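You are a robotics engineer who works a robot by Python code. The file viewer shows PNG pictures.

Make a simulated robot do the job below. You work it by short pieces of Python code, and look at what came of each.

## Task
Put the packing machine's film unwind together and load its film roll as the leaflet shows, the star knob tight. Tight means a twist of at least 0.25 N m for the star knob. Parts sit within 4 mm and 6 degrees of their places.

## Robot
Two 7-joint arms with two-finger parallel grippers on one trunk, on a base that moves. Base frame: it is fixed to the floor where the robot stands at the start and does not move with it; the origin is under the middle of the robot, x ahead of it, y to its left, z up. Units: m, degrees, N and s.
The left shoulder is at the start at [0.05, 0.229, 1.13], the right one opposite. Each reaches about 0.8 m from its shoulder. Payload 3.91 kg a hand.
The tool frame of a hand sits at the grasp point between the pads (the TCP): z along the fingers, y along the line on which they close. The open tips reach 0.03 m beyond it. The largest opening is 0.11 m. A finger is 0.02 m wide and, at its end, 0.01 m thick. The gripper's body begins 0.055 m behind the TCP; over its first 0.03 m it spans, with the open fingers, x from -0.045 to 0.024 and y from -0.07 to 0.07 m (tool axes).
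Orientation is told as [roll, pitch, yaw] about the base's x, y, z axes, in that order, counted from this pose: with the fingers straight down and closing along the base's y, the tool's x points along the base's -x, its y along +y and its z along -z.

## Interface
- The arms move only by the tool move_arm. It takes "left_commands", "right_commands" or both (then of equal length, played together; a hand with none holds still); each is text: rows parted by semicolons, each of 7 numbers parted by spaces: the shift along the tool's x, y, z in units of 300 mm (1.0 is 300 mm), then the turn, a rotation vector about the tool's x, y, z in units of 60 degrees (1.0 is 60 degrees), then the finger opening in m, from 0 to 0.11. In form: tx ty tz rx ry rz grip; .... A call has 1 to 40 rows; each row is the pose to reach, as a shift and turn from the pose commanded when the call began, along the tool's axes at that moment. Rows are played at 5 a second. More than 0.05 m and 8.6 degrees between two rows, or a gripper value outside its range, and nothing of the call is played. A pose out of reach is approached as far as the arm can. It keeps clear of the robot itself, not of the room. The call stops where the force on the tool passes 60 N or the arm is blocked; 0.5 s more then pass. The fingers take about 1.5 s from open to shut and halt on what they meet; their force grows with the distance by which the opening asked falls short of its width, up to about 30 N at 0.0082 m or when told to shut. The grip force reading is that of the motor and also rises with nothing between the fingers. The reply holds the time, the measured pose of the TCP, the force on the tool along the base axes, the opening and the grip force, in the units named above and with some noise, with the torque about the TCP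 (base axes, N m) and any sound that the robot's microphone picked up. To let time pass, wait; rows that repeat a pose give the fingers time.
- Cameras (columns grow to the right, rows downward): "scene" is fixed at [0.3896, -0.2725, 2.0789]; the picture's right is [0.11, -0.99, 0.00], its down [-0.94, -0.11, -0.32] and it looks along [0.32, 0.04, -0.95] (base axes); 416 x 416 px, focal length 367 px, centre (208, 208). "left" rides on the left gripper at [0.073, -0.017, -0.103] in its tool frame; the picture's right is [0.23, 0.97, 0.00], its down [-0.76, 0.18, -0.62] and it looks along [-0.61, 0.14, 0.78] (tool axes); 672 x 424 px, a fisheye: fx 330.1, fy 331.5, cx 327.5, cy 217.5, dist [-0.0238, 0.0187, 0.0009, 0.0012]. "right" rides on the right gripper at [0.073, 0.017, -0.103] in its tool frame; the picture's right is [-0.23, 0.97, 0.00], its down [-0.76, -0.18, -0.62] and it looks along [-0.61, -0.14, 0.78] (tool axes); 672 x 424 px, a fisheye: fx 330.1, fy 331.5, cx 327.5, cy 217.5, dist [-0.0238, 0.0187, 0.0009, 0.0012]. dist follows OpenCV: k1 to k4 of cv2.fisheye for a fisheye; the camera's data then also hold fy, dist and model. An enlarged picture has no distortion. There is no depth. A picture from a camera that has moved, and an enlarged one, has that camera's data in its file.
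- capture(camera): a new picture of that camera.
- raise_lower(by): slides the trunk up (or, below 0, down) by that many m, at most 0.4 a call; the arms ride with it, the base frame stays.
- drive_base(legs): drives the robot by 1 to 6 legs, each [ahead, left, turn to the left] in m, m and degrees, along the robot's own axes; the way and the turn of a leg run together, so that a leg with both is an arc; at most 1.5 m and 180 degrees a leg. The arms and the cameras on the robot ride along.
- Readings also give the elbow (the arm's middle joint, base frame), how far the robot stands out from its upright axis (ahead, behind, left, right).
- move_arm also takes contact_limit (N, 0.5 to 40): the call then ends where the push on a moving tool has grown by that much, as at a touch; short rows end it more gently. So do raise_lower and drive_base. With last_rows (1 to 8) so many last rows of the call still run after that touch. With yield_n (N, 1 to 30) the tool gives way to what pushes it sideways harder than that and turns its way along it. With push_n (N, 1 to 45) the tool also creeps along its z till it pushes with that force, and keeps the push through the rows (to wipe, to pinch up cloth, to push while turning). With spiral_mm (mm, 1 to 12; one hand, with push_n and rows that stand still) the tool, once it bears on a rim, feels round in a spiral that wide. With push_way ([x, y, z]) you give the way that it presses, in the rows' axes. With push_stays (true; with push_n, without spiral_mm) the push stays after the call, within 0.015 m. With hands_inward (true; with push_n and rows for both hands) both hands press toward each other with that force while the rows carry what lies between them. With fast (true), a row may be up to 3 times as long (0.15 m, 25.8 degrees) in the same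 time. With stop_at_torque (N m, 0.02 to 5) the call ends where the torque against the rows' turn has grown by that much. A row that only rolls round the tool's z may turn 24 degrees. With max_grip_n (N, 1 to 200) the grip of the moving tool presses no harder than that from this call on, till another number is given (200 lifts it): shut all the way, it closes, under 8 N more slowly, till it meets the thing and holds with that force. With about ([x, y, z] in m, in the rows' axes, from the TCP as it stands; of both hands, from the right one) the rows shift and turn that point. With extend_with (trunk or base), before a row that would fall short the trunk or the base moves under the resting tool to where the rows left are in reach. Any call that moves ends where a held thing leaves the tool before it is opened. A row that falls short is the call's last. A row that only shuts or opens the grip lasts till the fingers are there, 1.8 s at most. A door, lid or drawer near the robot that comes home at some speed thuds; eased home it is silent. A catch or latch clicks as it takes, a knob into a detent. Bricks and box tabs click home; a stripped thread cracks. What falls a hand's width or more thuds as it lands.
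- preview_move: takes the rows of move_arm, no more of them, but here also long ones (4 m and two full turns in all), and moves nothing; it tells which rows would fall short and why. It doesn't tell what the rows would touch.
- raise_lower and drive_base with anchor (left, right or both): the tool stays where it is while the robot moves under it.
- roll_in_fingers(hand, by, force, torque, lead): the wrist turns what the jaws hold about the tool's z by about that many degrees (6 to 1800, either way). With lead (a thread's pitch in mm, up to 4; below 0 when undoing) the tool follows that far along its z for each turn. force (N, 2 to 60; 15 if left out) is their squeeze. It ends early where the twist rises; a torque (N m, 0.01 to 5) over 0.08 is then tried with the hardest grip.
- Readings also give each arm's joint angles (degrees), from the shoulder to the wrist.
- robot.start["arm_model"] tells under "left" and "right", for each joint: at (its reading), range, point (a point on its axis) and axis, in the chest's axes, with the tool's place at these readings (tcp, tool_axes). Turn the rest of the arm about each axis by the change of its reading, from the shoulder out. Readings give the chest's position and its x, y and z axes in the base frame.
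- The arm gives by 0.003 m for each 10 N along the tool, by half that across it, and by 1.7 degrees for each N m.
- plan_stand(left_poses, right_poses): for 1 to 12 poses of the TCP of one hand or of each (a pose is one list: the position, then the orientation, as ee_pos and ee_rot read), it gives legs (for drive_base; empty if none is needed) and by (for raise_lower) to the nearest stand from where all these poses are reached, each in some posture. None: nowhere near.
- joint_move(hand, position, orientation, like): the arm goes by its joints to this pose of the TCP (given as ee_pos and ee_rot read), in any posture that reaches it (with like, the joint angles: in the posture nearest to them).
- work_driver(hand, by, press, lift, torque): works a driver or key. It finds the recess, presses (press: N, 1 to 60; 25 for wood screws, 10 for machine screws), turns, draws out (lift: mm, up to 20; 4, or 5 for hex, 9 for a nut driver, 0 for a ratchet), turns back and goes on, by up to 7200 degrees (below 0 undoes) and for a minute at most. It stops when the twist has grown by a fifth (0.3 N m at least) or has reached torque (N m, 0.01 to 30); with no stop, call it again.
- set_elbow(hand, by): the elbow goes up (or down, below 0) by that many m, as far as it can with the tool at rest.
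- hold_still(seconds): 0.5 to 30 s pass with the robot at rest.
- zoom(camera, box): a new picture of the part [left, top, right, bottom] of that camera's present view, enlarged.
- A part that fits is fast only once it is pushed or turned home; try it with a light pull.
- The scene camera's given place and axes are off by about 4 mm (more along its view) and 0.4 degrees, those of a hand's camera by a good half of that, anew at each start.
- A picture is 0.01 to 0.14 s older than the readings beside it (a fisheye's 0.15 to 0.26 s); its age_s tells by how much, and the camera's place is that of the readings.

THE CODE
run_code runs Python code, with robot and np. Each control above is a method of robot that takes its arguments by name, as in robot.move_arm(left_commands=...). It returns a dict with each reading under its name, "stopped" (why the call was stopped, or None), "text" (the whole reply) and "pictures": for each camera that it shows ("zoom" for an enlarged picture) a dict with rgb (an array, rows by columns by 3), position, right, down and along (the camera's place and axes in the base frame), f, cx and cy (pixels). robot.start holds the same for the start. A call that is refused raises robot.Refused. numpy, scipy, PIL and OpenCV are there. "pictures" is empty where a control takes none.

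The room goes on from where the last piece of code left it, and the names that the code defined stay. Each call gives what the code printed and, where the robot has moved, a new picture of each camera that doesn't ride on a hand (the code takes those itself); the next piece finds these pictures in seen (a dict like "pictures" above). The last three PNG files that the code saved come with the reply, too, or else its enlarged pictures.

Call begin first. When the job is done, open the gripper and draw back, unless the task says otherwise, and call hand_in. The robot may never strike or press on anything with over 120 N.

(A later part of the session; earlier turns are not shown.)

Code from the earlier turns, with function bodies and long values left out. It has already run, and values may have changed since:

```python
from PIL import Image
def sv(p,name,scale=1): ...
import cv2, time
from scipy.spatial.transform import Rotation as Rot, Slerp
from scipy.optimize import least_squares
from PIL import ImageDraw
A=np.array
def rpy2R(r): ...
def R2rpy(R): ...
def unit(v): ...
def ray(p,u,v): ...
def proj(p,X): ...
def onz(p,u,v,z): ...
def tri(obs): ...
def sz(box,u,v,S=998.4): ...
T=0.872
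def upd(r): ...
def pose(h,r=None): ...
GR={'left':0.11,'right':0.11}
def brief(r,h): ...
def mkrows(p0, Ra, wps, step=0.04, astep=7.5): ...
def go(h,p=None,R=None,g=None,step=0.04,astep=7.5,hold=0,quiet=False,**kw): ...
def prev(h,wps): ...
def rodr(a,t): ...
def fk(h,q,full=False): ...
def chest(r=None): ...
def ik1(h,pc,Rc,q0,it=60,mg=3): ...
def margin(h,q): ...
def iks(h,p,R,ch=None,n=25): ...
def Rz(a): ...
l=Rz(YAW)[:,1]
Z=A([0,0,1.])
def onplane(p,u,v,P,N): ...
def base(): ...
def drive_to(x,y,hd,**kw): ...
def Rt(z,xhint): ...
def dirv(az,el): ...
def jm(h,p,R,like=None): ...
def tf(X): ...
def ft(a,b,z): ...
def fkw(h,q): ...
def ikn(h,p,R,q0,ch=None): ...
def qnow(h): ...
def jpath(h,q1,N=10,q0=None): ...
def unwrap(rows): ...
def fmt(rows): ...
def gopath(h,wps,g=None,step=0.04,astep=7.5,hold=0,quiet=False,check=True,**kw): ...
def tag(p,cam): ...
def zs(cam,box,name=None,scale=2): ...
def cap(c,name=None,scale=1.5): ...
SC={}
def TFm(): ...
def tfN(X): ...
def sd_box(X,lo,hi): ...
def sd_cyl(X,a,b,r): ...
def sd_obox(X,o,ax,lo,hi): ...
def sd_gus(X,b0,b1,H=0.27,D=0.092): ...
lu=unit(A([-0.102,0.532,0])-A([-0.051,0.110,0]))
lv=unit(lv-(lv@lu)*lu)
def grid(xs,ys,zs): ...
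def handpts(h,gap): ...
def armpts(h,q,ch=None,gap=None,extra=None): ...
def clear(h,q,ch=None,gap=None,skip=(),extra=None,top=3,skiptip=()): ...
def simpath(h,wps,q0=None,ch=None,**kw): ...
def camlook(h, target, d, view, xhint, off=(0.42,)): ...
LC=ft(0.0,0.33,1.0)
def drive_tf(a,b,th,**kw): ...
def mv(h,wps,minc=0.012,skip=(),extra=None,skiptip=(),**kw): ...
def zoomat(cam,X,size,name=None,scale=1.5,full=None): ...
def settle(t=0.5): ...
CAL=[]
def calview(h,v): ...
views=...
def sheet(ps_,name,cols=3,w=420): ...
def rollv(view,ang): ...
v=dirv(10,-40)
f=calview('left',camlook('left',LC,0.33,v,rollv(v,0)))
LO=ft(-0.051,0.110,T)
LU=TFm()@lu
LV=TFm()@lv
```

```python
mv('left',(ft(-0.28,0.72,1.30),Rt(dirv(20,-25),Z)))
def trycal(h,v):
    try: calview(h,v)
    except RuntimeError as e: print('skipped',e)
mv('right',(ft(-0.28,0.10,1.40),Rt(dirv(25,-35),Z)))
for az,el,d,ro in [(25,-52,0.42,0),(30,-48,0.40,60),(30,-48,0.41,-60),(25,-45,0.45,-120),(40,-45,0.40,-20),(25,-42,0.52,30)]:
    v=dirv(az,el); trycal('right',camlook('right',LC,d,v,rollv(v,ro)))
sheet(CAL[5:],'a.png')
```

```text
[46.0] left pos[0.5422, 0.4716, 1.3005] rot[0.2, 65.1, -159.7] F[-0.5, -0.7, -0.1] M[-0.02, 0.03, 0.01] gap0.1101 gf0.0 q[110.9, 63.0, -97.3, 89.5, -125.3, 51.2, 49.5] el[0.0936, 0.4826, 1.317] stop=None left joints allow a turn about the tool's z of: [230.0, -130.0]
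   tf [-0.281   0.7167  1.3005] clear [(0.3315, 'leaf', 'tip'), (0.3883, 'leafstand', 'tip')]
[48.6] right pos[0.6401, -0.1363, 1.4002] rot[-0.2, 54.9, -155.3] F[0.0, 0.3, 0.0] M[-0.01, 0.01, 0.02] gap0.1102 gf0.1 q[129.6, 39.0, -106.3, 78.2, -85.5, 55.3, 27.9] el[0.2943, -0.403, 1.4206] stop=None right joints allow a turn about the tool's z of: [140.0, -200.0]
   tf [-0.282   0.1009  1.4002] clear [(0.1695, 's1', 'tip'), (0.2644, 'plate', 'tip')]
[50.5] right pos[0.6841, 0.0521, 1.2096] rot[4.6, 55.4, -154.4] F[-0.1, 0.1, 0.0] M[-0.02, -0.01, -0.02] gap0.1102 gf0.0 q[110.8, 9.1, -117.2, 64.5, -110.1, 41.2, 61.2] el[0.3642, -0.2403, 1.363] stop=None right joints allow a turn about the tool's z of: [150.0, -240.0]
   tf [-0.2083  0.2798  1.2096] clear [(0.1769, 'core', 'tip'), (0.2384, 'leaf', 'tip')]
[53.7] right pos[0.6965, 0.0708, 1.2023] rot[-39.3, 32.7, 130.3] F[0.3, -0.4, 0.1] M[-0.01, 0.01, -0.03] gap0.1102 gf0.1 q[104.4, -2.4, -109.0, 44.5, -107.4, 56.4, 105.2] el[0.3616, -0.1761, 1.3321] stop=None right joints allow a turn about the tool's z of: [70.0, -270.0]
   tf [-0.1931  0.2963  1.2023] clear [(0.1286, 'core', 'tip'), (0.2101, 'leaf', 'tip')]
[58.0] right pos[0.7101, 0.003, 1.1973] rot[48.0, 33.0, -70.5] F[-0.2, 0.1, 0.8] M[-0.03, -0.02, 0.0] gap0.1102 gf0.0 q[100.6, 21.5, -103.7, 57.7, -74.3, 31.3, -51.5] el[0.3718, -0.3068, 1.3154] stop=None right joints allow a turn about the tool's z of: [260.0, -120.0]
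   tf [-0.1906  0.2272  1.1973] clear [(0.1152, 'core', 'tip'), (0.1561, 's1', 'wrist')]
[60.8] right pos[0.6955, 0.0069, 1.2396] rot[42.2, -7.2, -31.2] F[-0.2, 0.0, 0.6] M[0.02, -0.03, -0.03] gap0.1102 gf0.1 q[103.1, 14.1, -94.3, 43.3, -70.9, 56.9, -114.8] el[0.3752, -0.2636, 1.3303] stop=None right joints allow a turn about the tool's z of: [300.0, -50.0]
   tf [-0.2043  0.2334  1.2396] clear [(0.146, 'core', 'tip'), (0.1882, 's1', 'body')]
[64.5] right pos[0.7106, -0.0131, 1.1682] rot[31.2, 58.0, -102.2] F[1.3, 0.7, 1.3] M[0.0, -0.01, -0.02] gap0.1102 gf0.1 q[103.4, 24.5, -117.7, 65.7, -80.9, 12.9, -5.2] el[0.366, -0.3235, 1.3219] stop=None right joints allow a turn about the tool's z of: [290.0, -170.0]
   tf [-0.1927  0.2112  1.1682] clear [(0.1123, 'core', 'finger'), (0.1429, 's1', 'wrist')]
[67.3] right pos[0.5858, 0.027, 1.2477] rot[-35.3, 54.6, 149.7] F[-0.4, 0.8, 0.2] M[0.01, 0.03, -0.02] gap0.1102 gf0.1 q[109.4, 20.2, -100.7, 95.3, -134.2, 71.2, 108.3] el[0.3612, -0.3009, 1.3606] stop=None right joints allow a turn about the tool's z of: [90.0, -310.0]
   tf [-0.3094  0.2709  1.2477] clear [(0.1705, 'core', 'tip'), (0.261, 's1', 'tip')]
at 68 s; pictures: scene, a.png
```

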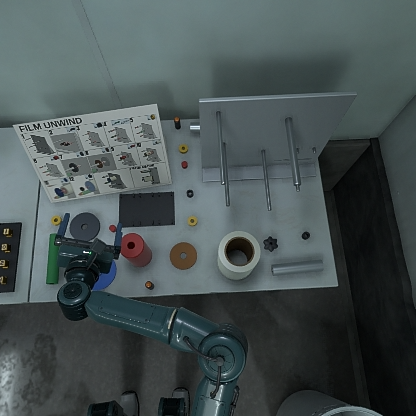

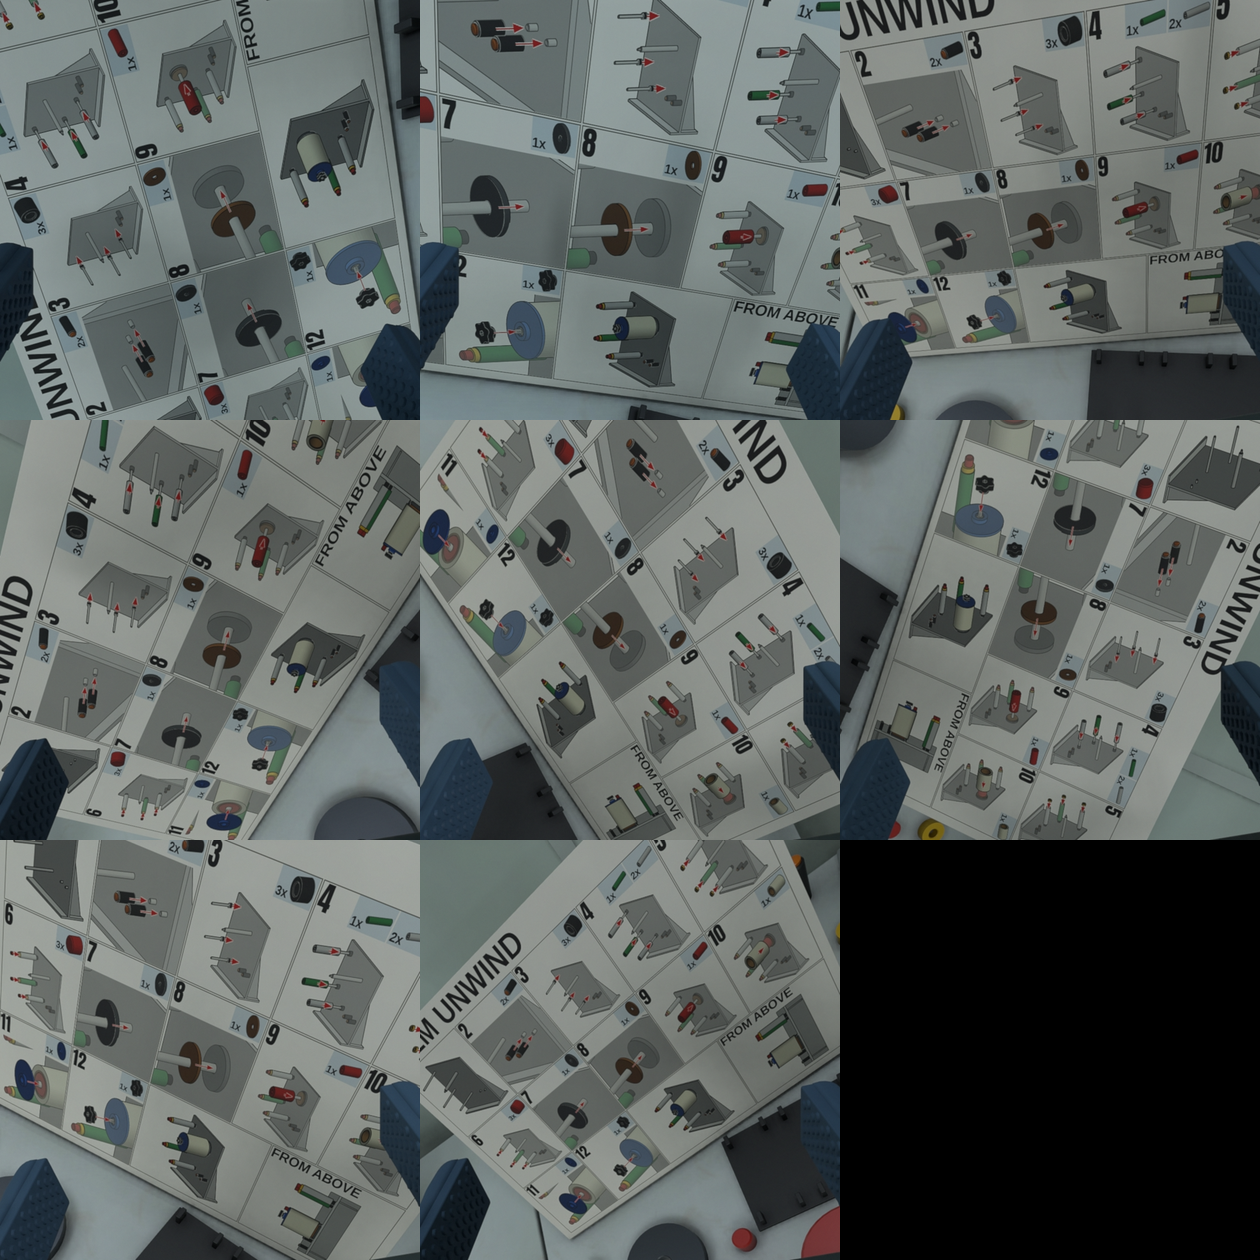

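```python
def gray(p): return cv2.cvtColor(np.ascontiguousarray(p['rgb']).astype(np.uint8),cv2.COLOR_RGB2GRAY).astype(np.float32)
def rect(p,O,U,V,w,h,res,col=False):
    uu,vv=np.meshgrid(np.arange(w)*res,np.arange(h)*res)
    X=O+uu[...,None]*U+vv[...,None]*V; px=proj(p,X).astype(np.float32)
    return cv2.remap(np.ascontiguousarray(p['rgb']) if col else gray(p),px[...,0],px[...,1],cv2.INTER_CUBIC,borderValue=0)
PXO=0.0
res=0.0004; O_=LO+LU*0.43+LV*0.31; U_=-LU; V_=-LV; W_,H_=1080,780
allv=CAL+[SC[k] for k in [(10,85),(65,85),(120,85),(10,140),(65,140),(120,140)]]
RI=[rect(p,O_,U_,V_,W_,H_,res) for p in allv]
def nrm(g): 
    a=cv2.GaussianBlur(g,(0,0),1.0); return a-cv2.GaussianBlur(g,(0,0),8)
ref=RI[12]; msk=cv2.erode((ref>35).astype(np.uint8)|(cv2.blur(ref,(25,25))>50).astype(np.uint8),np.ones((31,31)))
cs=cv2.goodFeaturesToTrack(cv2.GaussianBlur(ref,(0,0),1.5),160,0.05,30,mask=msk)[:,0].round().astype(int)
rn=nrm(ref); OBS=[]; hw=18; sr=26
for vi,g in enumerate(RI):
    gn=nrm(g); cnt=0
    for ci,(x,y) in enumerate(cs):
        if min(x,y)<hw+sr or x>=W_-hw-sr or y>=H_-hw-sr: continue
        m=cv2.matchTemplate(gn[y-hw-sr:y+hw+sr+1,x-hw-sr:x+hw+sr+1],rn[y-hw:y+hw+1,x-hw:x+hw+1],cv2.TM_CCOEFF_NORMED)
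        j,i=np.unravel_index(m.argmax(),m.shape)
        if m[j,i]<0.9 or i in(0,2*sr) or j in (0,2*sr): continue
        dx=0.5*(m[j,i-1]-m[j,i+1])/(m[j,i-1]-2*m[j,i]+m[j,i+1]); dy=0.5*(m[j-1,i]-m[j+1,i])/(m[j-1,i]-2*m[j,i]+m[j+1,i])
        X=O_+(x+i-sr+dx)*res*U_+(y+j-sr+dy)*res*V_; OBS.append((vi,ci,*proj(allv[vi],X))); cnt+=1
    print(vi,allv[vi]['cam'],cnt,end='; ')
OBS=A(OBS)
CORR={'left':np.zeros(6),'right':np.zeros(6),'scene':np.zeros(6)}
def corr(p,C=None):
    c=(C or CORR)[p['cam']]; q=dict(p); B=np.eye(3) if p['cam']=='scene' else p['Rt']
    Rm=B@Rot.from_rotvec(c[3:]).as_matrix()@B.T
    q['position']=A(p['position'])+B@c[:3]
    for k in ('right','down','along'): q[k]=Rm@unit(p[k])
    return q
Wn=np.cross(U_,V_)
def solveBA(obs,views):
    vi=obs[:,0].astype(int); ci=obs[:,1].astype(int); nc=len(cs)
    def pts3(x):
        pl=x[18:21]; uv=cs*res+x[21:].reshape(-1,2)
        return O_+uv[:,:1]*U_+uv[:,1:]*V_+(pl[0]+pl[1]*uv[:,:1]+pl[2]*uv[:,1:])*Wn
    def fun(x,raw=False):
        C={'left':x[:6],'right':x[6:12],'scene':x[12:18]}; X=pts3(x); r=np.zeros((len(obs),2))
        for k in set(vi):
            m=vi==k; q=corr(views[k],C); d=np.linalg.norm(X[ci[m]]-q['position'],axis=1)[:,None]
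            r[m]=(proj(q,X[ci[m]])-obs[m,2:])*d/q['f']*1000
        if raw: return r
        return np.r_[r.ravel(),x[[0,1,2,6,7,8]]/0.003*0.5,x[[3,4,5,9,10,11]]/0.005*0.5,x[12:15]/0.005*0.5,x[15:18]/0.007*0.5,x[21:]*10]
    s=least_squares(fun,np.zeros(21+2*nc),loss='soft_l1',f_scale=0.4,x_scale=0.001)
    return s.x,fun(s.x,True),pts3(s.x)
x,rr_,LP=solveBA(OBS,allv)
print('\n',x[:21].reshape(-1,3)*1000)
for k in range(len(allv)):
    m=OBS[:,0]==k
    if m.any(): print(k,allv[k]['cam'],np.median(rr_[m],0).round(2),rr_[m].std(0).round(2))
```

```text
0 left 104; 1 left 90; 2 left 97; 3 left 72; 4 left 141; 5 left 91; 6 left 82; 7 right 124; 8 right 120; 9 right 125; 10 right 129; 11 right 127; 12 right 148; 13 scene 22; 14 scene 38; 15 scene 27; 16 scene 44; 17 scene 62; 18 scene 43; 
 [[ -2.3285  -4.9554   4.3029]
 [ -8.0315   2.9224  -5.3151]
 [  5.636   -3.602   -2.7725]
 [ -7.5643  -9.6708  -5.9504]
 [  4.1008  13.2046  -5.6427]
 [ -3.7601   1.3192  -7.2181]
 [  4.4156  -9.1404 -39.3833]]
0 left [-1.23  0.18] [2.95 2.84]
1 left [0.57 0.07] [3.45 2.65]
2 left [-0.69 -1.68] [3.71 3.26]
3 left [-0.06 -0.32] [2.88 2.83]
4 left [ 0.09 -0.03] [0.86 0.82]
5 left [0.8  0.63] [1.97 1.12]
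6 left [-0.04  0.13] [3.27 3.71]
7 right [-0.04  1.27] [1.16 1.05]
8 right [-0.74 -0.95] [1.44 2.23]
9 right [0.26 0.91] [1.44 0.93]
10 right [ 0.02 -0.72] [0.96 2.19]
11 right [ 0.04 -0.3 ] [2.28 3.69]
12 right [0.29 0.17] [0.23 0.43]
13 scene [-0.01 -0.28] [2.19 3.03]
14 scene [0.   0.04] [2.05 2.81]
15 scene [-0.12 -0.01] [4.53 3.48]
16 scene [-0.03 -0.04] [1.86 3.28]
17 scene [0.08 0.  ] [3.9  3.56]
18 scene [ 0.   -0.02] [2.96 2.31]
at 68 s; pictures: none, as the robot has not moved
```

```python
for k in range(len(allv)):
    m=OBS[:,0]==k
    if m.any(): print(k,allv[k]['cam'],np.percentile(np.linalg.norm(rr_[m],axis=1),[25,50,75,90]).round(2))
print({k:v for k,v in CAL[0].items() if k!='rgb'})
ims=[]
for k in (0,4,8,12):
    g=cv2.cvtColor(np.clip(RI[k]*1.4,0,255).astype(np.uint8),cv2.COLOR_GRAY2RGB)
    for o,r_ in zip(OBS[OBS[:,0]==k],rr_[OBS[:,0]==k]):
        x_,y_=cs[int(o[1])]; cv2.circle(g,(int(x_),int(y_)),4,(255,0,0),-1); cv2.line(g,(int(x_),int(y_)),(int(x_+r_[0]*15),int(y_+r_[1]*15)),(0,255,0),2)
    ims.append(g)
Image.fromarray(np.vstack([np.hstack(ims[:2]),np.hstack(ims[2:])])).resize((1440,1040)).save('a.png')
```

```text
0 left [1.16 1.4  1.73 6.92]
1 left [0.58 0.66 0.78 1.28]
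2 left [1.77 1.91 2.17 8.52]
3 left [0.32 0.36 0.49 3.44]
4 left [0.16 0.23 0.32 0.47]
5 left [0.86 1.08 1.21 1.33]
6 left [0.13 0.23 0.42 9.74]
7 right [1.01 1.3  1.58 1.76]
8 right [1.03 1.21 1.67 2.22]
9 right [0.88 0.97 1.06 1.19]
10 right [0.62 0.81 1.   1.15]
11 right [0.31 0.47 0.64 1.25]
12 right [0.39 0.5  0.64 0.74]
13 scene [0.29 0.47 0.65 8.44]
14 scene [0.1  0.14 0.21 4.89]
15 scene [ 0.18  0.43  5.84 11.51]
16 scene [0.11 0.24 0.52 6.37]
17 scene [ 0.09  0.17  5.02 10.06]
18 scene [0.06 0.11 0.25 6.85]
{'position': array([0.6377, 0.1125, 1.2914]), 'right': array([ 0.265 , -0.9522,  0.1523]), 'down': array([-0.8991, -0.3011, -0.3176]), 'along': array([ 0.3483, -0.0527, -0.9359]), 'f': 736.3, 'cx': 339.3, 'cy': 613.1, 'age_s': 0.218, 'cam': 'left', 'pt': array([0.6862, 0.1077, 1.1732]), 'Rt': array([[ 0.5325,  0.1495,  0.8331],
       [ 0.0447, -0.9879,  0.1487],
       [ 0.8453, -0.0419, -0.5327]])}
at 68 s; pictures: a.png
```

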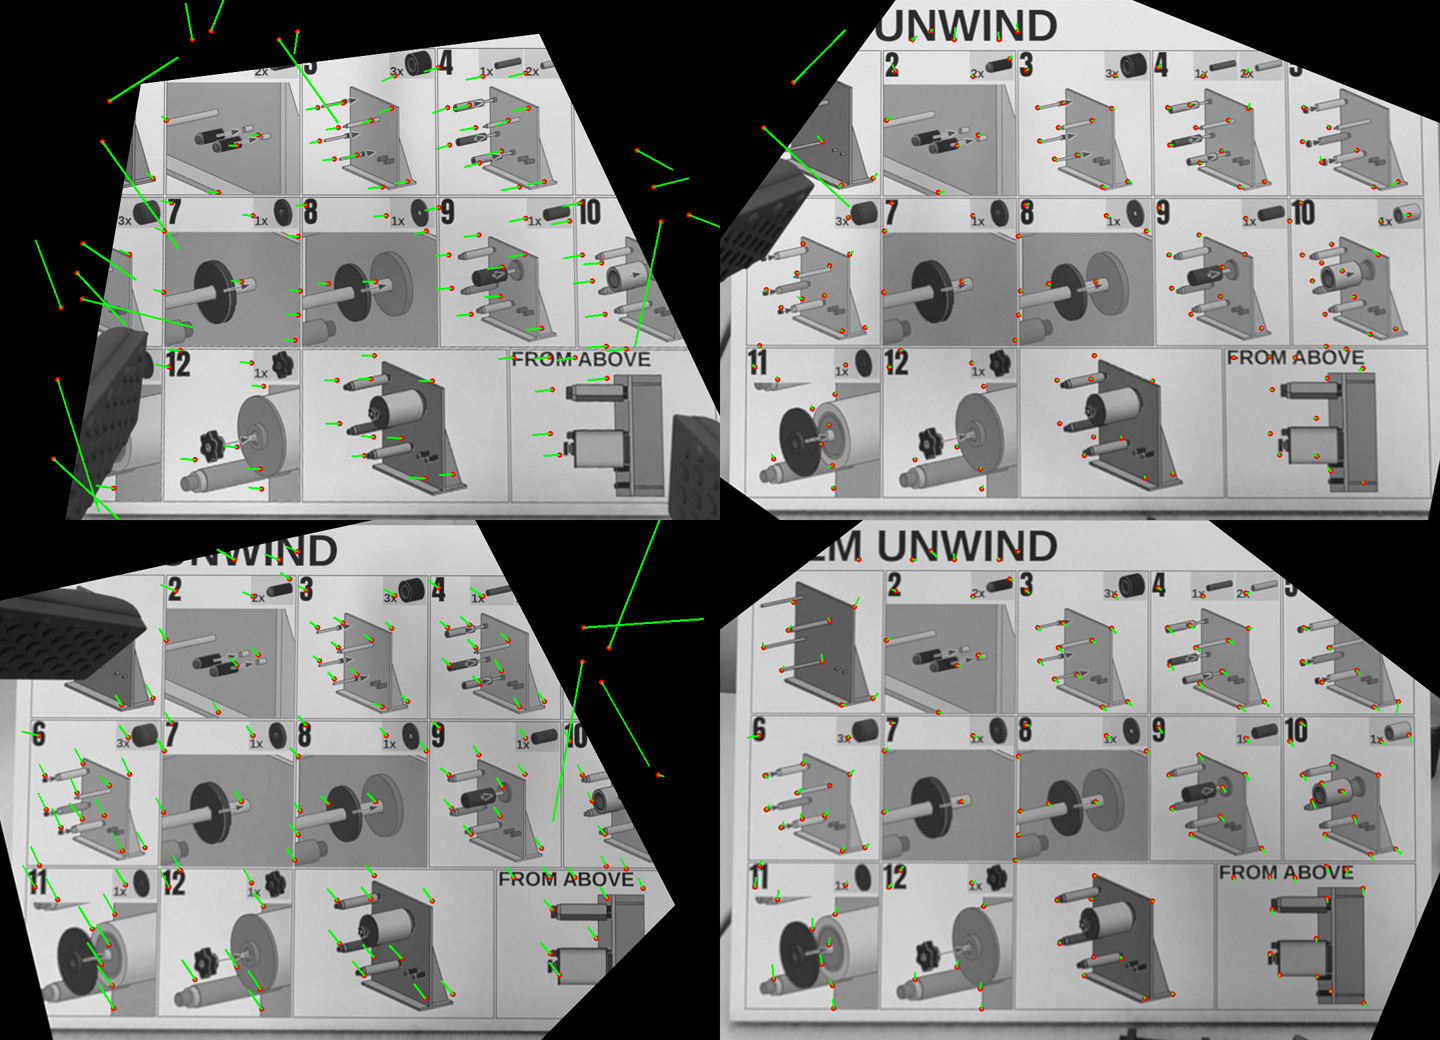

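```python
def inside(o):
    p=allv[int(o[0])]; s=p['rgb'].shape[0]; return 20<o[2]<s-20 and 20<o[3]<s-20
OB2=A([o for o in OBS if inside(o)])
x,rr_,LP=solveBA(OB2,allv)
keep=np.ones(len(OB2),bool)
for k in range(len(allv)):
    m=OB2[:,0]==k; keep[m]=np.linalg.norm(rr_[m]-np.median(rr_[m],0),axis=1)<1.5
OB2=OB2[keep]; x,rr_,LP=solveBA(OB2,allv)
print(x[:21].reshape(-1,3)*1000)
C={'left':x[:6],'right':x[6:12],'scene':x[12:18]}
for k in range(len(allv)):
    m=OB2[:,0]==k; o=OB2[m]; p=allv[k]
    def f(c): return (proj(corr(p,{p['cam']:c}),LP[o[:,1].astype(int)])-o[:,2:]).ravel()
    s=least_squares(f,np.zeros(6),x_scale=0.001)
    print(k,p['cam'],np.median(rr_[m],0).round(2),rr_[m].std(0).round(2),'PnP',(s.x*1000).round(1),round(s.fun.std(),2))
for h in ('left','right'): print(pose(h)[0]-fkw(h,qnow(h))[0],np.degrees(Rot.from_matrix(pose(h)[1]@fkw(h,qnow(h))[1].T).as_rotvec()))
```

```text
[[ -1.7504  -5.3043   2.3111]
 [ -7.9153   2.8925  -6.9973]
 [  6.6294  -3.844   -4.9277]
 [ -7.8107 -10.1559  -8.1764]
 [  1.4537  13.0546   0.3757]
 [ -5.8083   0.8549  -6.5066]
 [  4.4396  -9.3453 -39.5352]]
0 left [-1.29  0.15] [0.31 0.22] PnP [-1.1 -5.6  3.4 -6.8 -0.4 -4.9] 0.17
1 left [0.57 0.08] [0.18 0.19] PnP [ 0.6 -3.9  3.5 -5.7 -4.8 -6.6] 0.15
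2 left [-0.65 -1.7 ] [0.18 0.19] PnP [-1.7 -3.7  2.5 -1.4  6.4 -3.9] 0.21
3 left [-0.02 -0.27] [0.18 0.1 ] PnP [-2.  -4.4  2.6 -5.4  4.3 -5.7] 0.15
4 left [ 0.13 -0.01] [0.14 0.19] PnP [-1.8 -3.3  1.7 -4.1  3.6 -5.5] 0.19
5 left [0.84 0.66] [0.36 0.25] PnP [-2.5  0.1  1.4  3.7  4.7 -1. ] 0.19
6 left [-0.04  0.17] [0.12 0.13] PnP [-1.4 -4.4  2.2 -4.8  1.2 -7.4] 0.13
7 right [-0.02  1.3 ] [0.24 0.41] PnP [ 4.  -3.5 -5.6 -6.9 -6.4 -6.3] 0.2
8 right [-0.67 -0.87] [0.23 0.49] PnP [ 2.3 -3.1 -5.8 -5.1  2.9 -6.1] 0.18
9 right [0.26 0.95] [0.2  0.19] PnP [ 5.8 -1.6 -5.3 -2.9 -9.9 -6.6] 0.19
10 right [-0.02 -0.69] [0.39 0.26] PnP [ 5.7  1.6 -4.8  3.5 -6.9 -4.6] 0.19
11 right [ 0.07 -0.26] [0.26 0.19] PnP [ 6.7 -2.6 -5.  -4.7 -9.7 -8.5] 0.17
12 right [0.18 0.16] [0.19 0.38] PnP [ 2.  -3.5 -6.4 -7.9 -1.2 -6.5] 0.17
13 scene [ 0.  -0.1] [0.11 0.19] PnP [  6.3  21.    8.4 -12.5   8.1 -10.2] 0.22
14 scene [0.03 0.04] [0.1  0.09] PnP [ 2.6 15.1  2.8 -7.9  2.5 -6.8] 0.16
15 scene [-0.05  0.02] [0.17 0.07] PnP [12.6  9.8  0.9 -3.9  8.9 -2.3] 0.17
16 scene [-0.02  0.01] [0.14 0.19] PnP [ 1.4  9.7 -0.6 -3.7  0.  -4.5] 0.28
17 scene [0.07 0.02] [0.13 0.05] PnP [-1.3 13.7  0.6 -6.4 -1.1 -7.2] 0.16
18 scene [-0.01  0.03] [0.09 0.09] PnP [ 4.5 13.5 -0.6 -6.3  2.6 -5.4] 0.14
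[-0.0013  0.0007  0.0013] [-0.0685 -0.045   0.1759]
[-0.0006  0.0009  0.0002] [ 0.0494  0.1701 -0.0291]
at 68 s; pictures: none, as the robot has not moved
```

```python
QS=[[115.3,-4.4,-142.4,59.9,-104.5,34.9,85.6],[98.0,5.6,-118.0,56.6,-130.6,43.3,130.7],[103.4,7.2,-122.2,58.0,-117.4,32.2,15.9],[83.8,25.0,-104.4,55.3,-123.7,0.2,37.5],[88.4,36.5,-86.6,101.1,-149.9,54.3,40.9],[97.8,12.8,-104.7,51.0,-93.0,37.8,-76.4],[85.3,1.6,-100.0,53.1,-157.6,55.0,85.9],[110.8,9.1,-117.2,64.5,-110.1,41.2,61.2],[104.4,-2.4,-109.0,44.5,-107.4,56.4,105.2],[100.6,21.5,-103.7,57.7,-74.3,31.3,-51.5],[103.1,14.1,-94.3,43.3,-70.9,56.9,-114.8],[103.4,24.5,-117.7,65.7,-80.9,12.9,-5.2],[109.4,20.2,-100.7,95.3,-134.2,71.2,108.3]]
def jgeo(h,q,pt,Rt_):
    p,R,P,AX=fk(h,A(q,float),True); B=Rt_@R.T
    return (P-p)@B.T+pt, AX@B.T
for p,q in zip(CAL,QS):
    p['q']=A(q); p['JP'],p['JA']=jgeo(p['cam'],q,p['pt'],p['Rt'])
    f_=fkw(p['cam'],q); print(((p['pt']-f_[0])*1000).round(1),np.degrees(Rot.from_matrix(p['Rt']@f_[1].T).as_rotvec()).round(2), (p['Rt'].T@(p['position']-p['pt'])*1000).round(1))
def corr2(p,c,dq=None):
    q=corr(p,{p['cam']:c})
    if dq is not None:
        w=dq@p['JA']; q['position']=q['position']+dq@np.cross(p['JA'],q['position']-p['JP']); Rm=Rot.from_rotvec(w).as_matrix()
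        for k in ('right','down','along'): q[k]=Rm@q[k]
    return q
# fix the leaflet's own shape from the first fit; free: its pose and scale
c0=LP.mean(0); LPl=LP-c0
def fit2(sig=0.005):
    vi=OB2[:,0].astype(int); ci=OB2[:,1].astype(int)
    def fun(x,raw=False):
        X=c0+x[18:21]+Rot.from_rotvec(x[21:24]).apply(LPl)*(1+x[24]); r=np.zeros((len(OB2),2))
        for k in set(vi):
            m=vi==k; p=allv[k]; j=['left','right','scene'].index(p['cam'])
            q=corr2(p,x[6*j:6*j+6],None if j==2 else x[25+7*j:32+7*j]); d=np.linalg.norm(X[ci[m]]-q['position'],axis=1)[:,None]
            r[m]=(proj(q,X[ci[m]])-OB2[m,2:])*d/q['f']*1000
        if raw: return r
        return np.r_[r.ravel()*0.6,x[[0,1,2,6,7,8]]/0.002,x[[3,4,5,9,10,11]]/0.004,x[12:15]/0.004,x[15:18]/0.006,x[25:]/sig]
    s=least_squares(fun,np.zeros(39),x_scale=0.001); return s.x,fun(s.x,True)
x2,r2=fit2()
print((x2[:24].reshape(-1,3)*1000).round(1),x2[24],np.degrees(x2[25:].reshape(2,7)).round(2))
for k in range(len(allv)):
    m=OB2[:,0]==k; print(k,np.median(r2[m],0).round(2),r2[m].std(0).round(2))
```

```text
[-1.9 -0.7  6. ] [ 0.03 -0.   -0.11] [  74.3  -16.9 -102.7]
[-1.5 -0.9  8. ] [0.13 0.08 0.01] [  74.2  -17.3 -102.6]
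[-0.7  1.6  2.4] [-0.03 -0.04  0.1 ] [  73.5  -16.6 -103.8]
[-1.3 -0.3  3.9] [ 0.01  0.   -0.02] [  73.4  -17.7 -102.8]
[-0.5 -0.6  6.4] [-0.19  0.06 -0.3 ] [  72.7  -17.5 -102.6]
[-1.3 -0.4  6.3] [-0.08 -0.11  0.1 ] [  72.1  -18.1 -101.8]
[-0.7 -0.2 -0.9] [-0.03  0.1   0.14] [  73.5  -17.2 -101.9]
[-1.5 -0.1 -0.3] [ 0.05 -0.19  0.06] [  74.1   16.4 -101.9]
[-1.2  0.9 -0.3] [-0.   -0.07 -0.02] [  73.6   17.4 -103.8]
[-0.7 -0.8  1.4] [ 0.03  0.03 -0.06] [  73.3   17.2 -102. ]
[-0.7  0.6  0.6] [ 0.13 -0.03 -0.07] [  72.2   17.  -103.2]
[-2.5  1.   0.5] [-0.04 -0.04  0.09] [  73.3   18.  -103. ]
[-0.5  0.9 -0.4] [-0.17  0.16  0.12] [  73.7   17.1 -103. ]
[[-0.6 -4.1  4.5]
 [-6.  -0.8 -0.6]
 [ 3.7 -1.7 -4. ]
 [ 0.  -4.  -3.4]
 [ 3.2  3.  -3.4]
 [ 0.5  0.3 -6.8]
 [ 1.1 -4.6  1.9]
 [ 5.1  0.7 -0.9]] -0.0030546938133501752 [[ 0.09 -0.35 -0.01 -0.1  -0.07 -0.09  0.28]
 [ 0.2   0.62  0.02  0.24  0.38  0.06 -0.47]]
0 [-0.68  0.52] [0.27 0.2 ]
1 [0.69 0.3 ] [0.16 0.28]
2 [-0.49 -1.5 ] [0.13 0.31]
3 [-0.41 -0.09] [0.36 0.11]
4 [0.31 0.  ] [0.21 0.23]
5 [0.76 0.57] [0.27 0.27]
6 [-0.27  0.35] [0.14 0.19]
7 [0.12 0.61] [0.16 0.13]
8 [-0.44 -0.4 ] [0.18 0.2 ]
9 [0.48 0.71] [0.18 0.16]
10 [ 0.07 -0.74] [0.13 0.2 ]
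11 [-0.21 -0.35] [0.32 0.47]
12 [-0.13  0.04] [0.3  0.35]
13 [ 0.1  -0.17] [0.13 0.19]
14 [-0.02  0.03] [0.1 0.1]
15 [-0.15  0.  ] [0.17 0.07]
16 [ 0.07 -0.04] [0.14 0.18]
17 [0.07 0.05] [0.14 0.05]
18 [-0.06  0.07] [0.1  0.08]
at 68 s; pictures: none, as the robot has not moved
```

```python
def rel(h,d,rv=(0,0,0),g=None,n_=1,hold=0,**kw):
    # shift (base axes) and turn (base axes, deg) from the commanded pose
    if g is not None: GR[h]=g
    Ra=pose(h)[1]; dt=Ra.T@A(d,float)/0.3; rt=Ra.T@A(rv,float)/60
    rows=[list(dt*i/n_)+list(rt*i/n_)+[GR[h]] for i in range(1,n_+1)]; rows+=[rows[-1]]*hold
    return upd(robot.move_arm(**{h+'_commands':fmt(rows)},**kw))
def leafshift(p):
    g=nrm(rect(p,O_,U_,V_,W_,H_,res))[250:600,350:750]; (dx,dy),_=cv2.phaseCorrelate(rn[250:600,350:750].copy(),g.copy(),cv2.createHanningWindow((400,350),cv2.CV_32F)); return A([dx,dy])*res*1000
base_img=None; rec=[]
for i,d in enumerate([[0,0,0.02],[0,0,-0.02],[0,0.02,0],[0,-0.02,0],[0.02,0,0],[-0.02,0,0],[0,0,0.003],[0,0,0]]):
    rows=[list(pose('right')[1].T@A(d)/0.3)+[0,0,0,0.11],[0,0,0,0,0,0,0.11]]
    upd(robot.move_arm(right_commands=fmt(rows))); r=settle()
    p=zs('right',[230,0,470,240]); 
    if base_img is None: base_img=p
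    pp=dict(base_img); pp['rgb']=p['rgb']
    print(A(r['right_ee_pos']),r['right_ee_rot'],p['position'],p['along'],A(r['chest position']),'given',leafshift(p).round(2),'true',leafshift(pp).round(2),r['right_joint angles'])
```

```text
[0.5851 0.0272 1.246 ] [-35.2, 54.6, 150.0] [ 0.5325 -0.0278  1.3493] [ 0.3723  0.4392 -0.8176] [-0.0181 -0.0417  1.2634] given [0.55 1.3 ] true [0.55 1.3 ] [108.9, 20.2, -100.4, 95.3, -134.6, 71.3, 108.0]
[0.5847 0.0275 1.2463] [-35.3, 54.6, 150.0] [ 0.5325 -0.0263  1.3484] [ 0.3728  0.4387 -0.8176] [-0.0194 -0.0426  1.2629] given [0.52 1.03] true [1.72 0.95] [109.5, 20.0, -101.0, 95.3, -134.1, 71.1, 108.4]
[0.5843 0.0273 1.2453] [-35.2, 54.6, 150.0] [ 0.5323 -0.0265  1.3486] [ 0.3728  0.4385 -0.8178] [-0.0194 -0.0425  1.2629] given [-0.06  1.06] true [1.03 0.89] [109.2, 20.1, -100.5, 95.4, -134.3, 71.4, 108.1]
[0.5855 0.029  1.2461] [-35.3, 54.6, 149.9] [ 0.5323 -0.0247  1.3492] [ 0.3737  0.4398 -0.8167] [-0.0185 -0.0416  1.2644] given [-0.27  0.44] true [2.74 1.82] [109.4, 19.8, -100.9, 95.1, -134.2, 71.1, 108.3]
[0.5859 0.0269 1.2461] [-35.2, 54.6, 150.1] [ 0.5342 -0.027   1.3478] [ 0.3722  0.4383 -0.8181] [-0.0183 -0.0415  1.2644] given [0.8  2.49] true [0.34 2.34] [108.9, 20.1, -100.5, 95.0, -134.6, 71.1, 107.9]
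[0.5876 0.0271 1.2474] [-35.3, 54.7, 150.0] [ 0.5348 -0.0262  1.3499] [ 0.3728  0.4391 -0.8175] [-0.0185 -0.0415  1.2644] given [0.31 0.94] true [0.98 3.71] [108.6, 20.0, -99.9, 94.8, -134.6, 71.4, 107.4]
[0.585  0.0271 1.2478] [-35.3, 54.6, 150.1] [ 0.5343 -0.0279  1.3494] [ 0.3747  0.4386 -0.8169] [-0.0184 -0.0415  1.2645] given [1.96 0.34] true [0.35 2.79] [109.4, 20.1, -100.8, 95.2, -134.2, 71.0, 108.0]
[0.585  0.0272 1.2479] [-35.2, 54.7, 149.9] [ 0.5343 -0.0278  1.3494] [ 0.3747  0.4386 -0.8168] [-0.0184 -0.0415  1.2645] given [1.94 0.34] true [0.51 2.93] [109.4, 20.1, -100.8, 95.2, -134.2, 71.0, 108.0]
at 78 s; pictures: scene, 203_zoom.png, 206_zoom.png, 209_zoom.png
```

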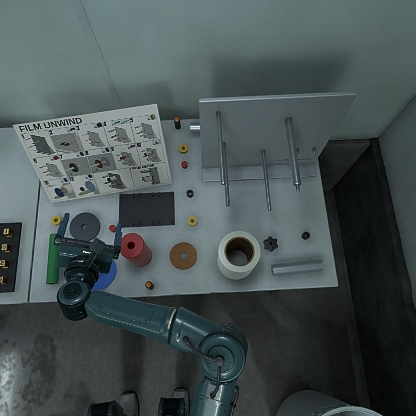

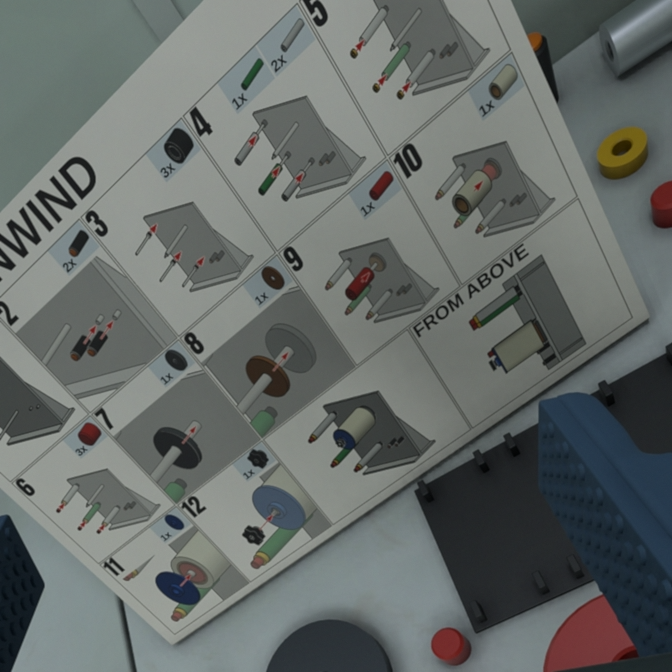

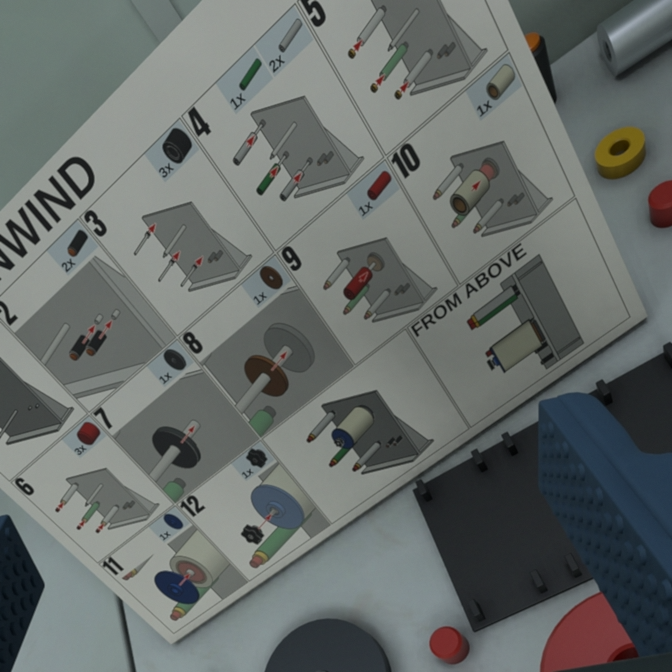

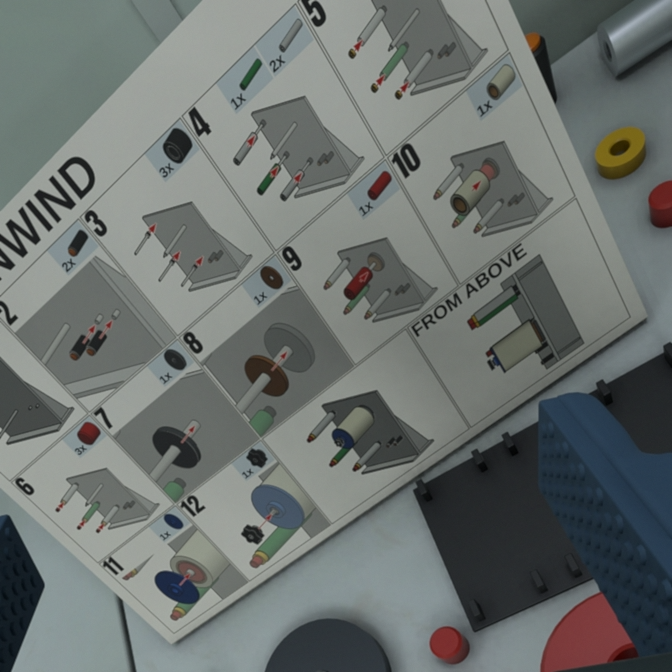

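```python
def fit3(extra=None):
    vi=OB2[:,0].astype(int); ci=OB2[:,1].astype(int); nv=len(CAL)
    def fun(x,raw=False):
        X=c0+x[18:21]+Rot.from_rotvec(x[21:24]).apply(LPl)*(1+x[24]); r=np.zeros((len(OB2),2)); pv=x[25:].reshape(nv,6)
        for k in set(vi):
            m=vi==k; p=allv[k]; j=['left','right','scene'].index(p['cam'])
            c=x[6*j:6*j+6]+(pv[k] if j<2 else 0)
            q=corr(p,{p['cam']:c}); d=np.linalg.norm(X[ci[m]]-q['position'],axis=1)[:,None]
            r[m]=(proj(q,X[ci[m]])-OB2[m,2:])*d/q['f']*1000
        if raw: return r
        e=[] if extra is None else extra(x)
        return np.r_[r.ravel()*2,x[[0,1,2,6,7,8]]/0.002,x[[3,4,5,9,10,11]]/0.004,x[12:15]/0.004,x[15:18]/0.006,(pv[:,:3]/0.0006).ravel(),(pv[:,3:]/0.0012).ravel(),e]
    s=least_squares(fun,np.zeros(25+6*nv),x_scale=0.001); sd=np.sqrt(np.diag(np.linalg.inv(s.jac.T@s.jac)))
    print((s.x[:24].reshape(-1,6)*1000).round(1),s.x[24]); print((sd[:18].reshape(-1,6)*1000).round(1)); print('view noise',(s.x[25:].reshape(nv,6).std(0)*1000).round(2),fun(s.x,True).std())
    return s.x
x3=fit3()
CORR.update(left=x3[:6],right=x3[6:12],scene=x3[12:18])
NOM={'left':A([0.0733,-0.0172,-0.1027]),'right':A([0.0733,0.0172,-0.1027])}
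def intool(p):
    # camera data in the tool frame, free of reading noise
    h=p['cam']; s=-1 if h=='left' else 1; q=dict(p); q['position']=NOM[h].copy()
    q['right'],q['down'],q['along']=AXN[h]; q['Rt']=np.eye(3); return corr(q)
AXN={}
for h in ('left','right'):
    M=np.mean([p['Rt'].T@np.c_[p['right'],p['down'],p['along']] for p in CAL if p['cam']==h],0); U,_,Vt=np.linalg.svd(M); AXN[h]=list((U@Vt).T); print(h,A(AXN[h]))
def overlay(p,q,pts=(),lines=(),scale=1.5,name=None,gain=1.0):
    im=Image.fromarray(np.clip(p['rgb'].astype(float)*gain,0,255).astype(np.uint8)); im=im.resize((int(im.width*scale),int(im.height*scale)),Image.LANCZOS); d=ImageDraw.Draw(im)
    for X in pts:
        u,v=(proj(q,X)+0.5)*scale-0.5; d.line([u-5,v,u+5,v],fill=(255,0,255)); d.line([u,v-5,u,v+5],fill=(255,0,255))
    for i,L in enumerate(lines):
        uv=(proj(q,A(L))+0.5)*scale-0.5
        for u,v in uv: d.ellipse([u-0.8,v-0.8,u+0.8,v+0.8],fill=[(255,0,255),(0,255,0),(0,255,255),(255,255,0)][i%4])
    if name: im.save(name)
    return A(im)
FT={}
for h,bx in (('left',[[170,100,250,180],[410,160,490,240]]),('right',[[170,155,250,235],[415,105,495,185]])):
    ims=[]
    for s,b in enumerate(bx):
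        p=zs(h,b); FT[h,s]=p; ims.append(overlay(p,intool(p),[[xx,yy*0.055,0.03] for xx in(-0.01,0.01) for yy in (-1,1)],scale=1,gain=1.8))
    Image.fromarray(np.hstack(ims)).save(h+'.png')
```

```text
[[-0.5 -2.   3.1 -0.9 -0.3  0.8]
 [ 3.4 -0.6 -4.9 -1.8 -3.3 -1.4]
 [ 4.8  4.7 -3.7  1.9  2.6 -4.8]
 [-0.  -0.1  0.2  7.8  1.8  1.8]] -0.0018948434995065438
[[0.5 0.4 0.9 1.1 0.9 1.8]
 [0.5 0.4 1.  0.9 0.8 1.8]
 [1.6 1.5 2.3 1.5 1.1 1.5]]
view noise [0.42 0.41 0.32 0.69 0.61 0.92] 0.10951658165115881
left [[ 0.2274  0.9738  0.0003]
 [-0.7614  0.178  -0.6233]
 [-0.6071  0.1415  0.7819]]
right [[-0.2263  0.9741  0.0004]
 [-0.7615 -0.1766 -0.6236]
 [-0.6074 -0.1415  0.7817]]
at 78 s; pictures: left.png, right.png
```

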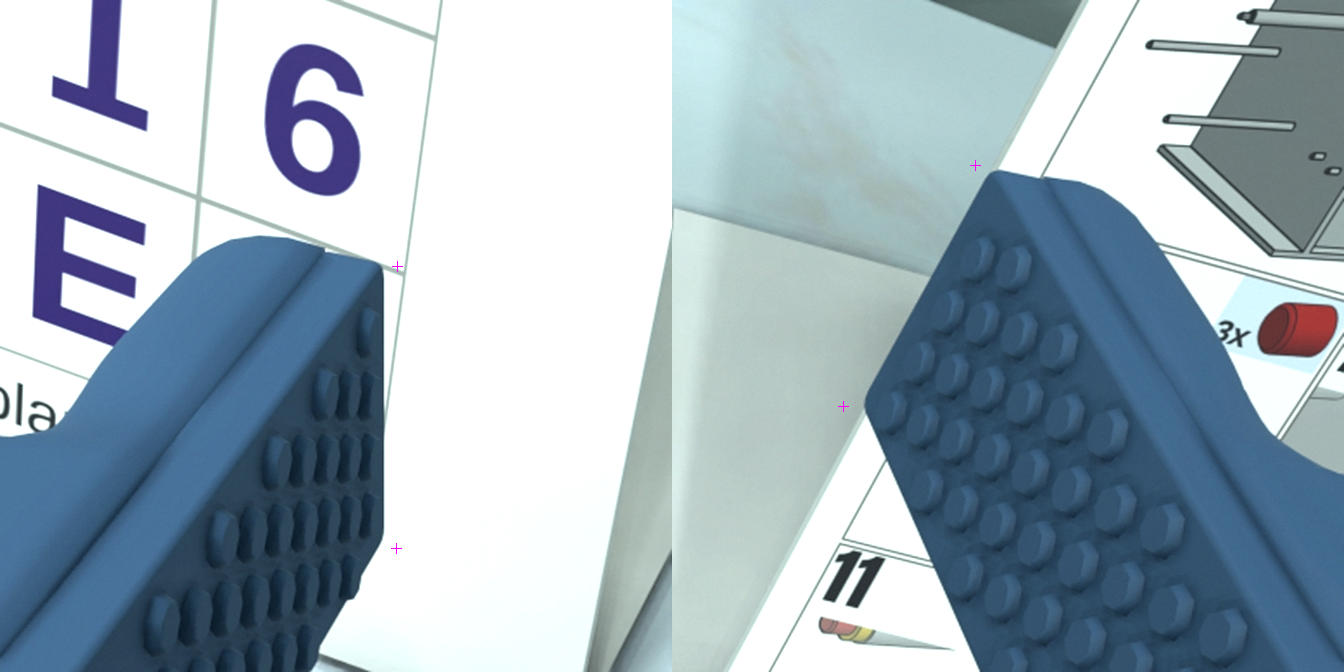

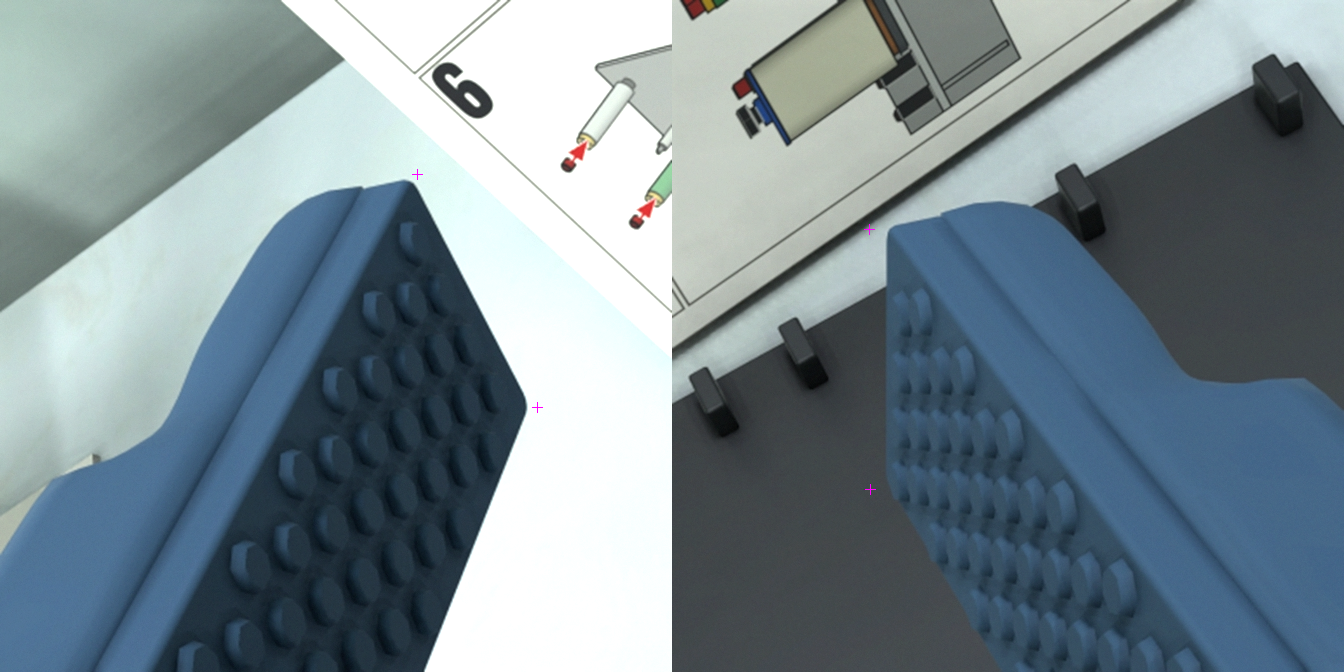

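```python
mv('right',[(ft(-0.35,-0.05,1.35),Rt(dirv(-5,-35),Z)),(ft(-0.62,-0.38,1.28),Rt(dirv(-55,-50),Z))]); settle()
pd=cap('right','a.png'); pd1=zs('right',[124,0,548,424],'b.png',1.5)
```

```text
[82.5] right pos[0.3839, -0.6628, 1.2772] rot[-0.5, 40.0, 124.9] F[-0.3, 0.7, -0.2] M[0.03, 0.02, -0.05] gap0.1102 gf0.1 q[133.8, 102.6, -92.1, 99.7, -128.4, 105.7, 42.8] el[0.0886, -0.5676, 1.2246] stop=None right joints allow a turn about the tool's z of: [130.0, -220.0]
   tf [-0.6195 -0.3775  1.2772] clear [(0.3114, 'rwall', 'tip'), (0.3596, 'roll', 'tip')]
at 83 s; pictures: scene, a.png, b.png
```

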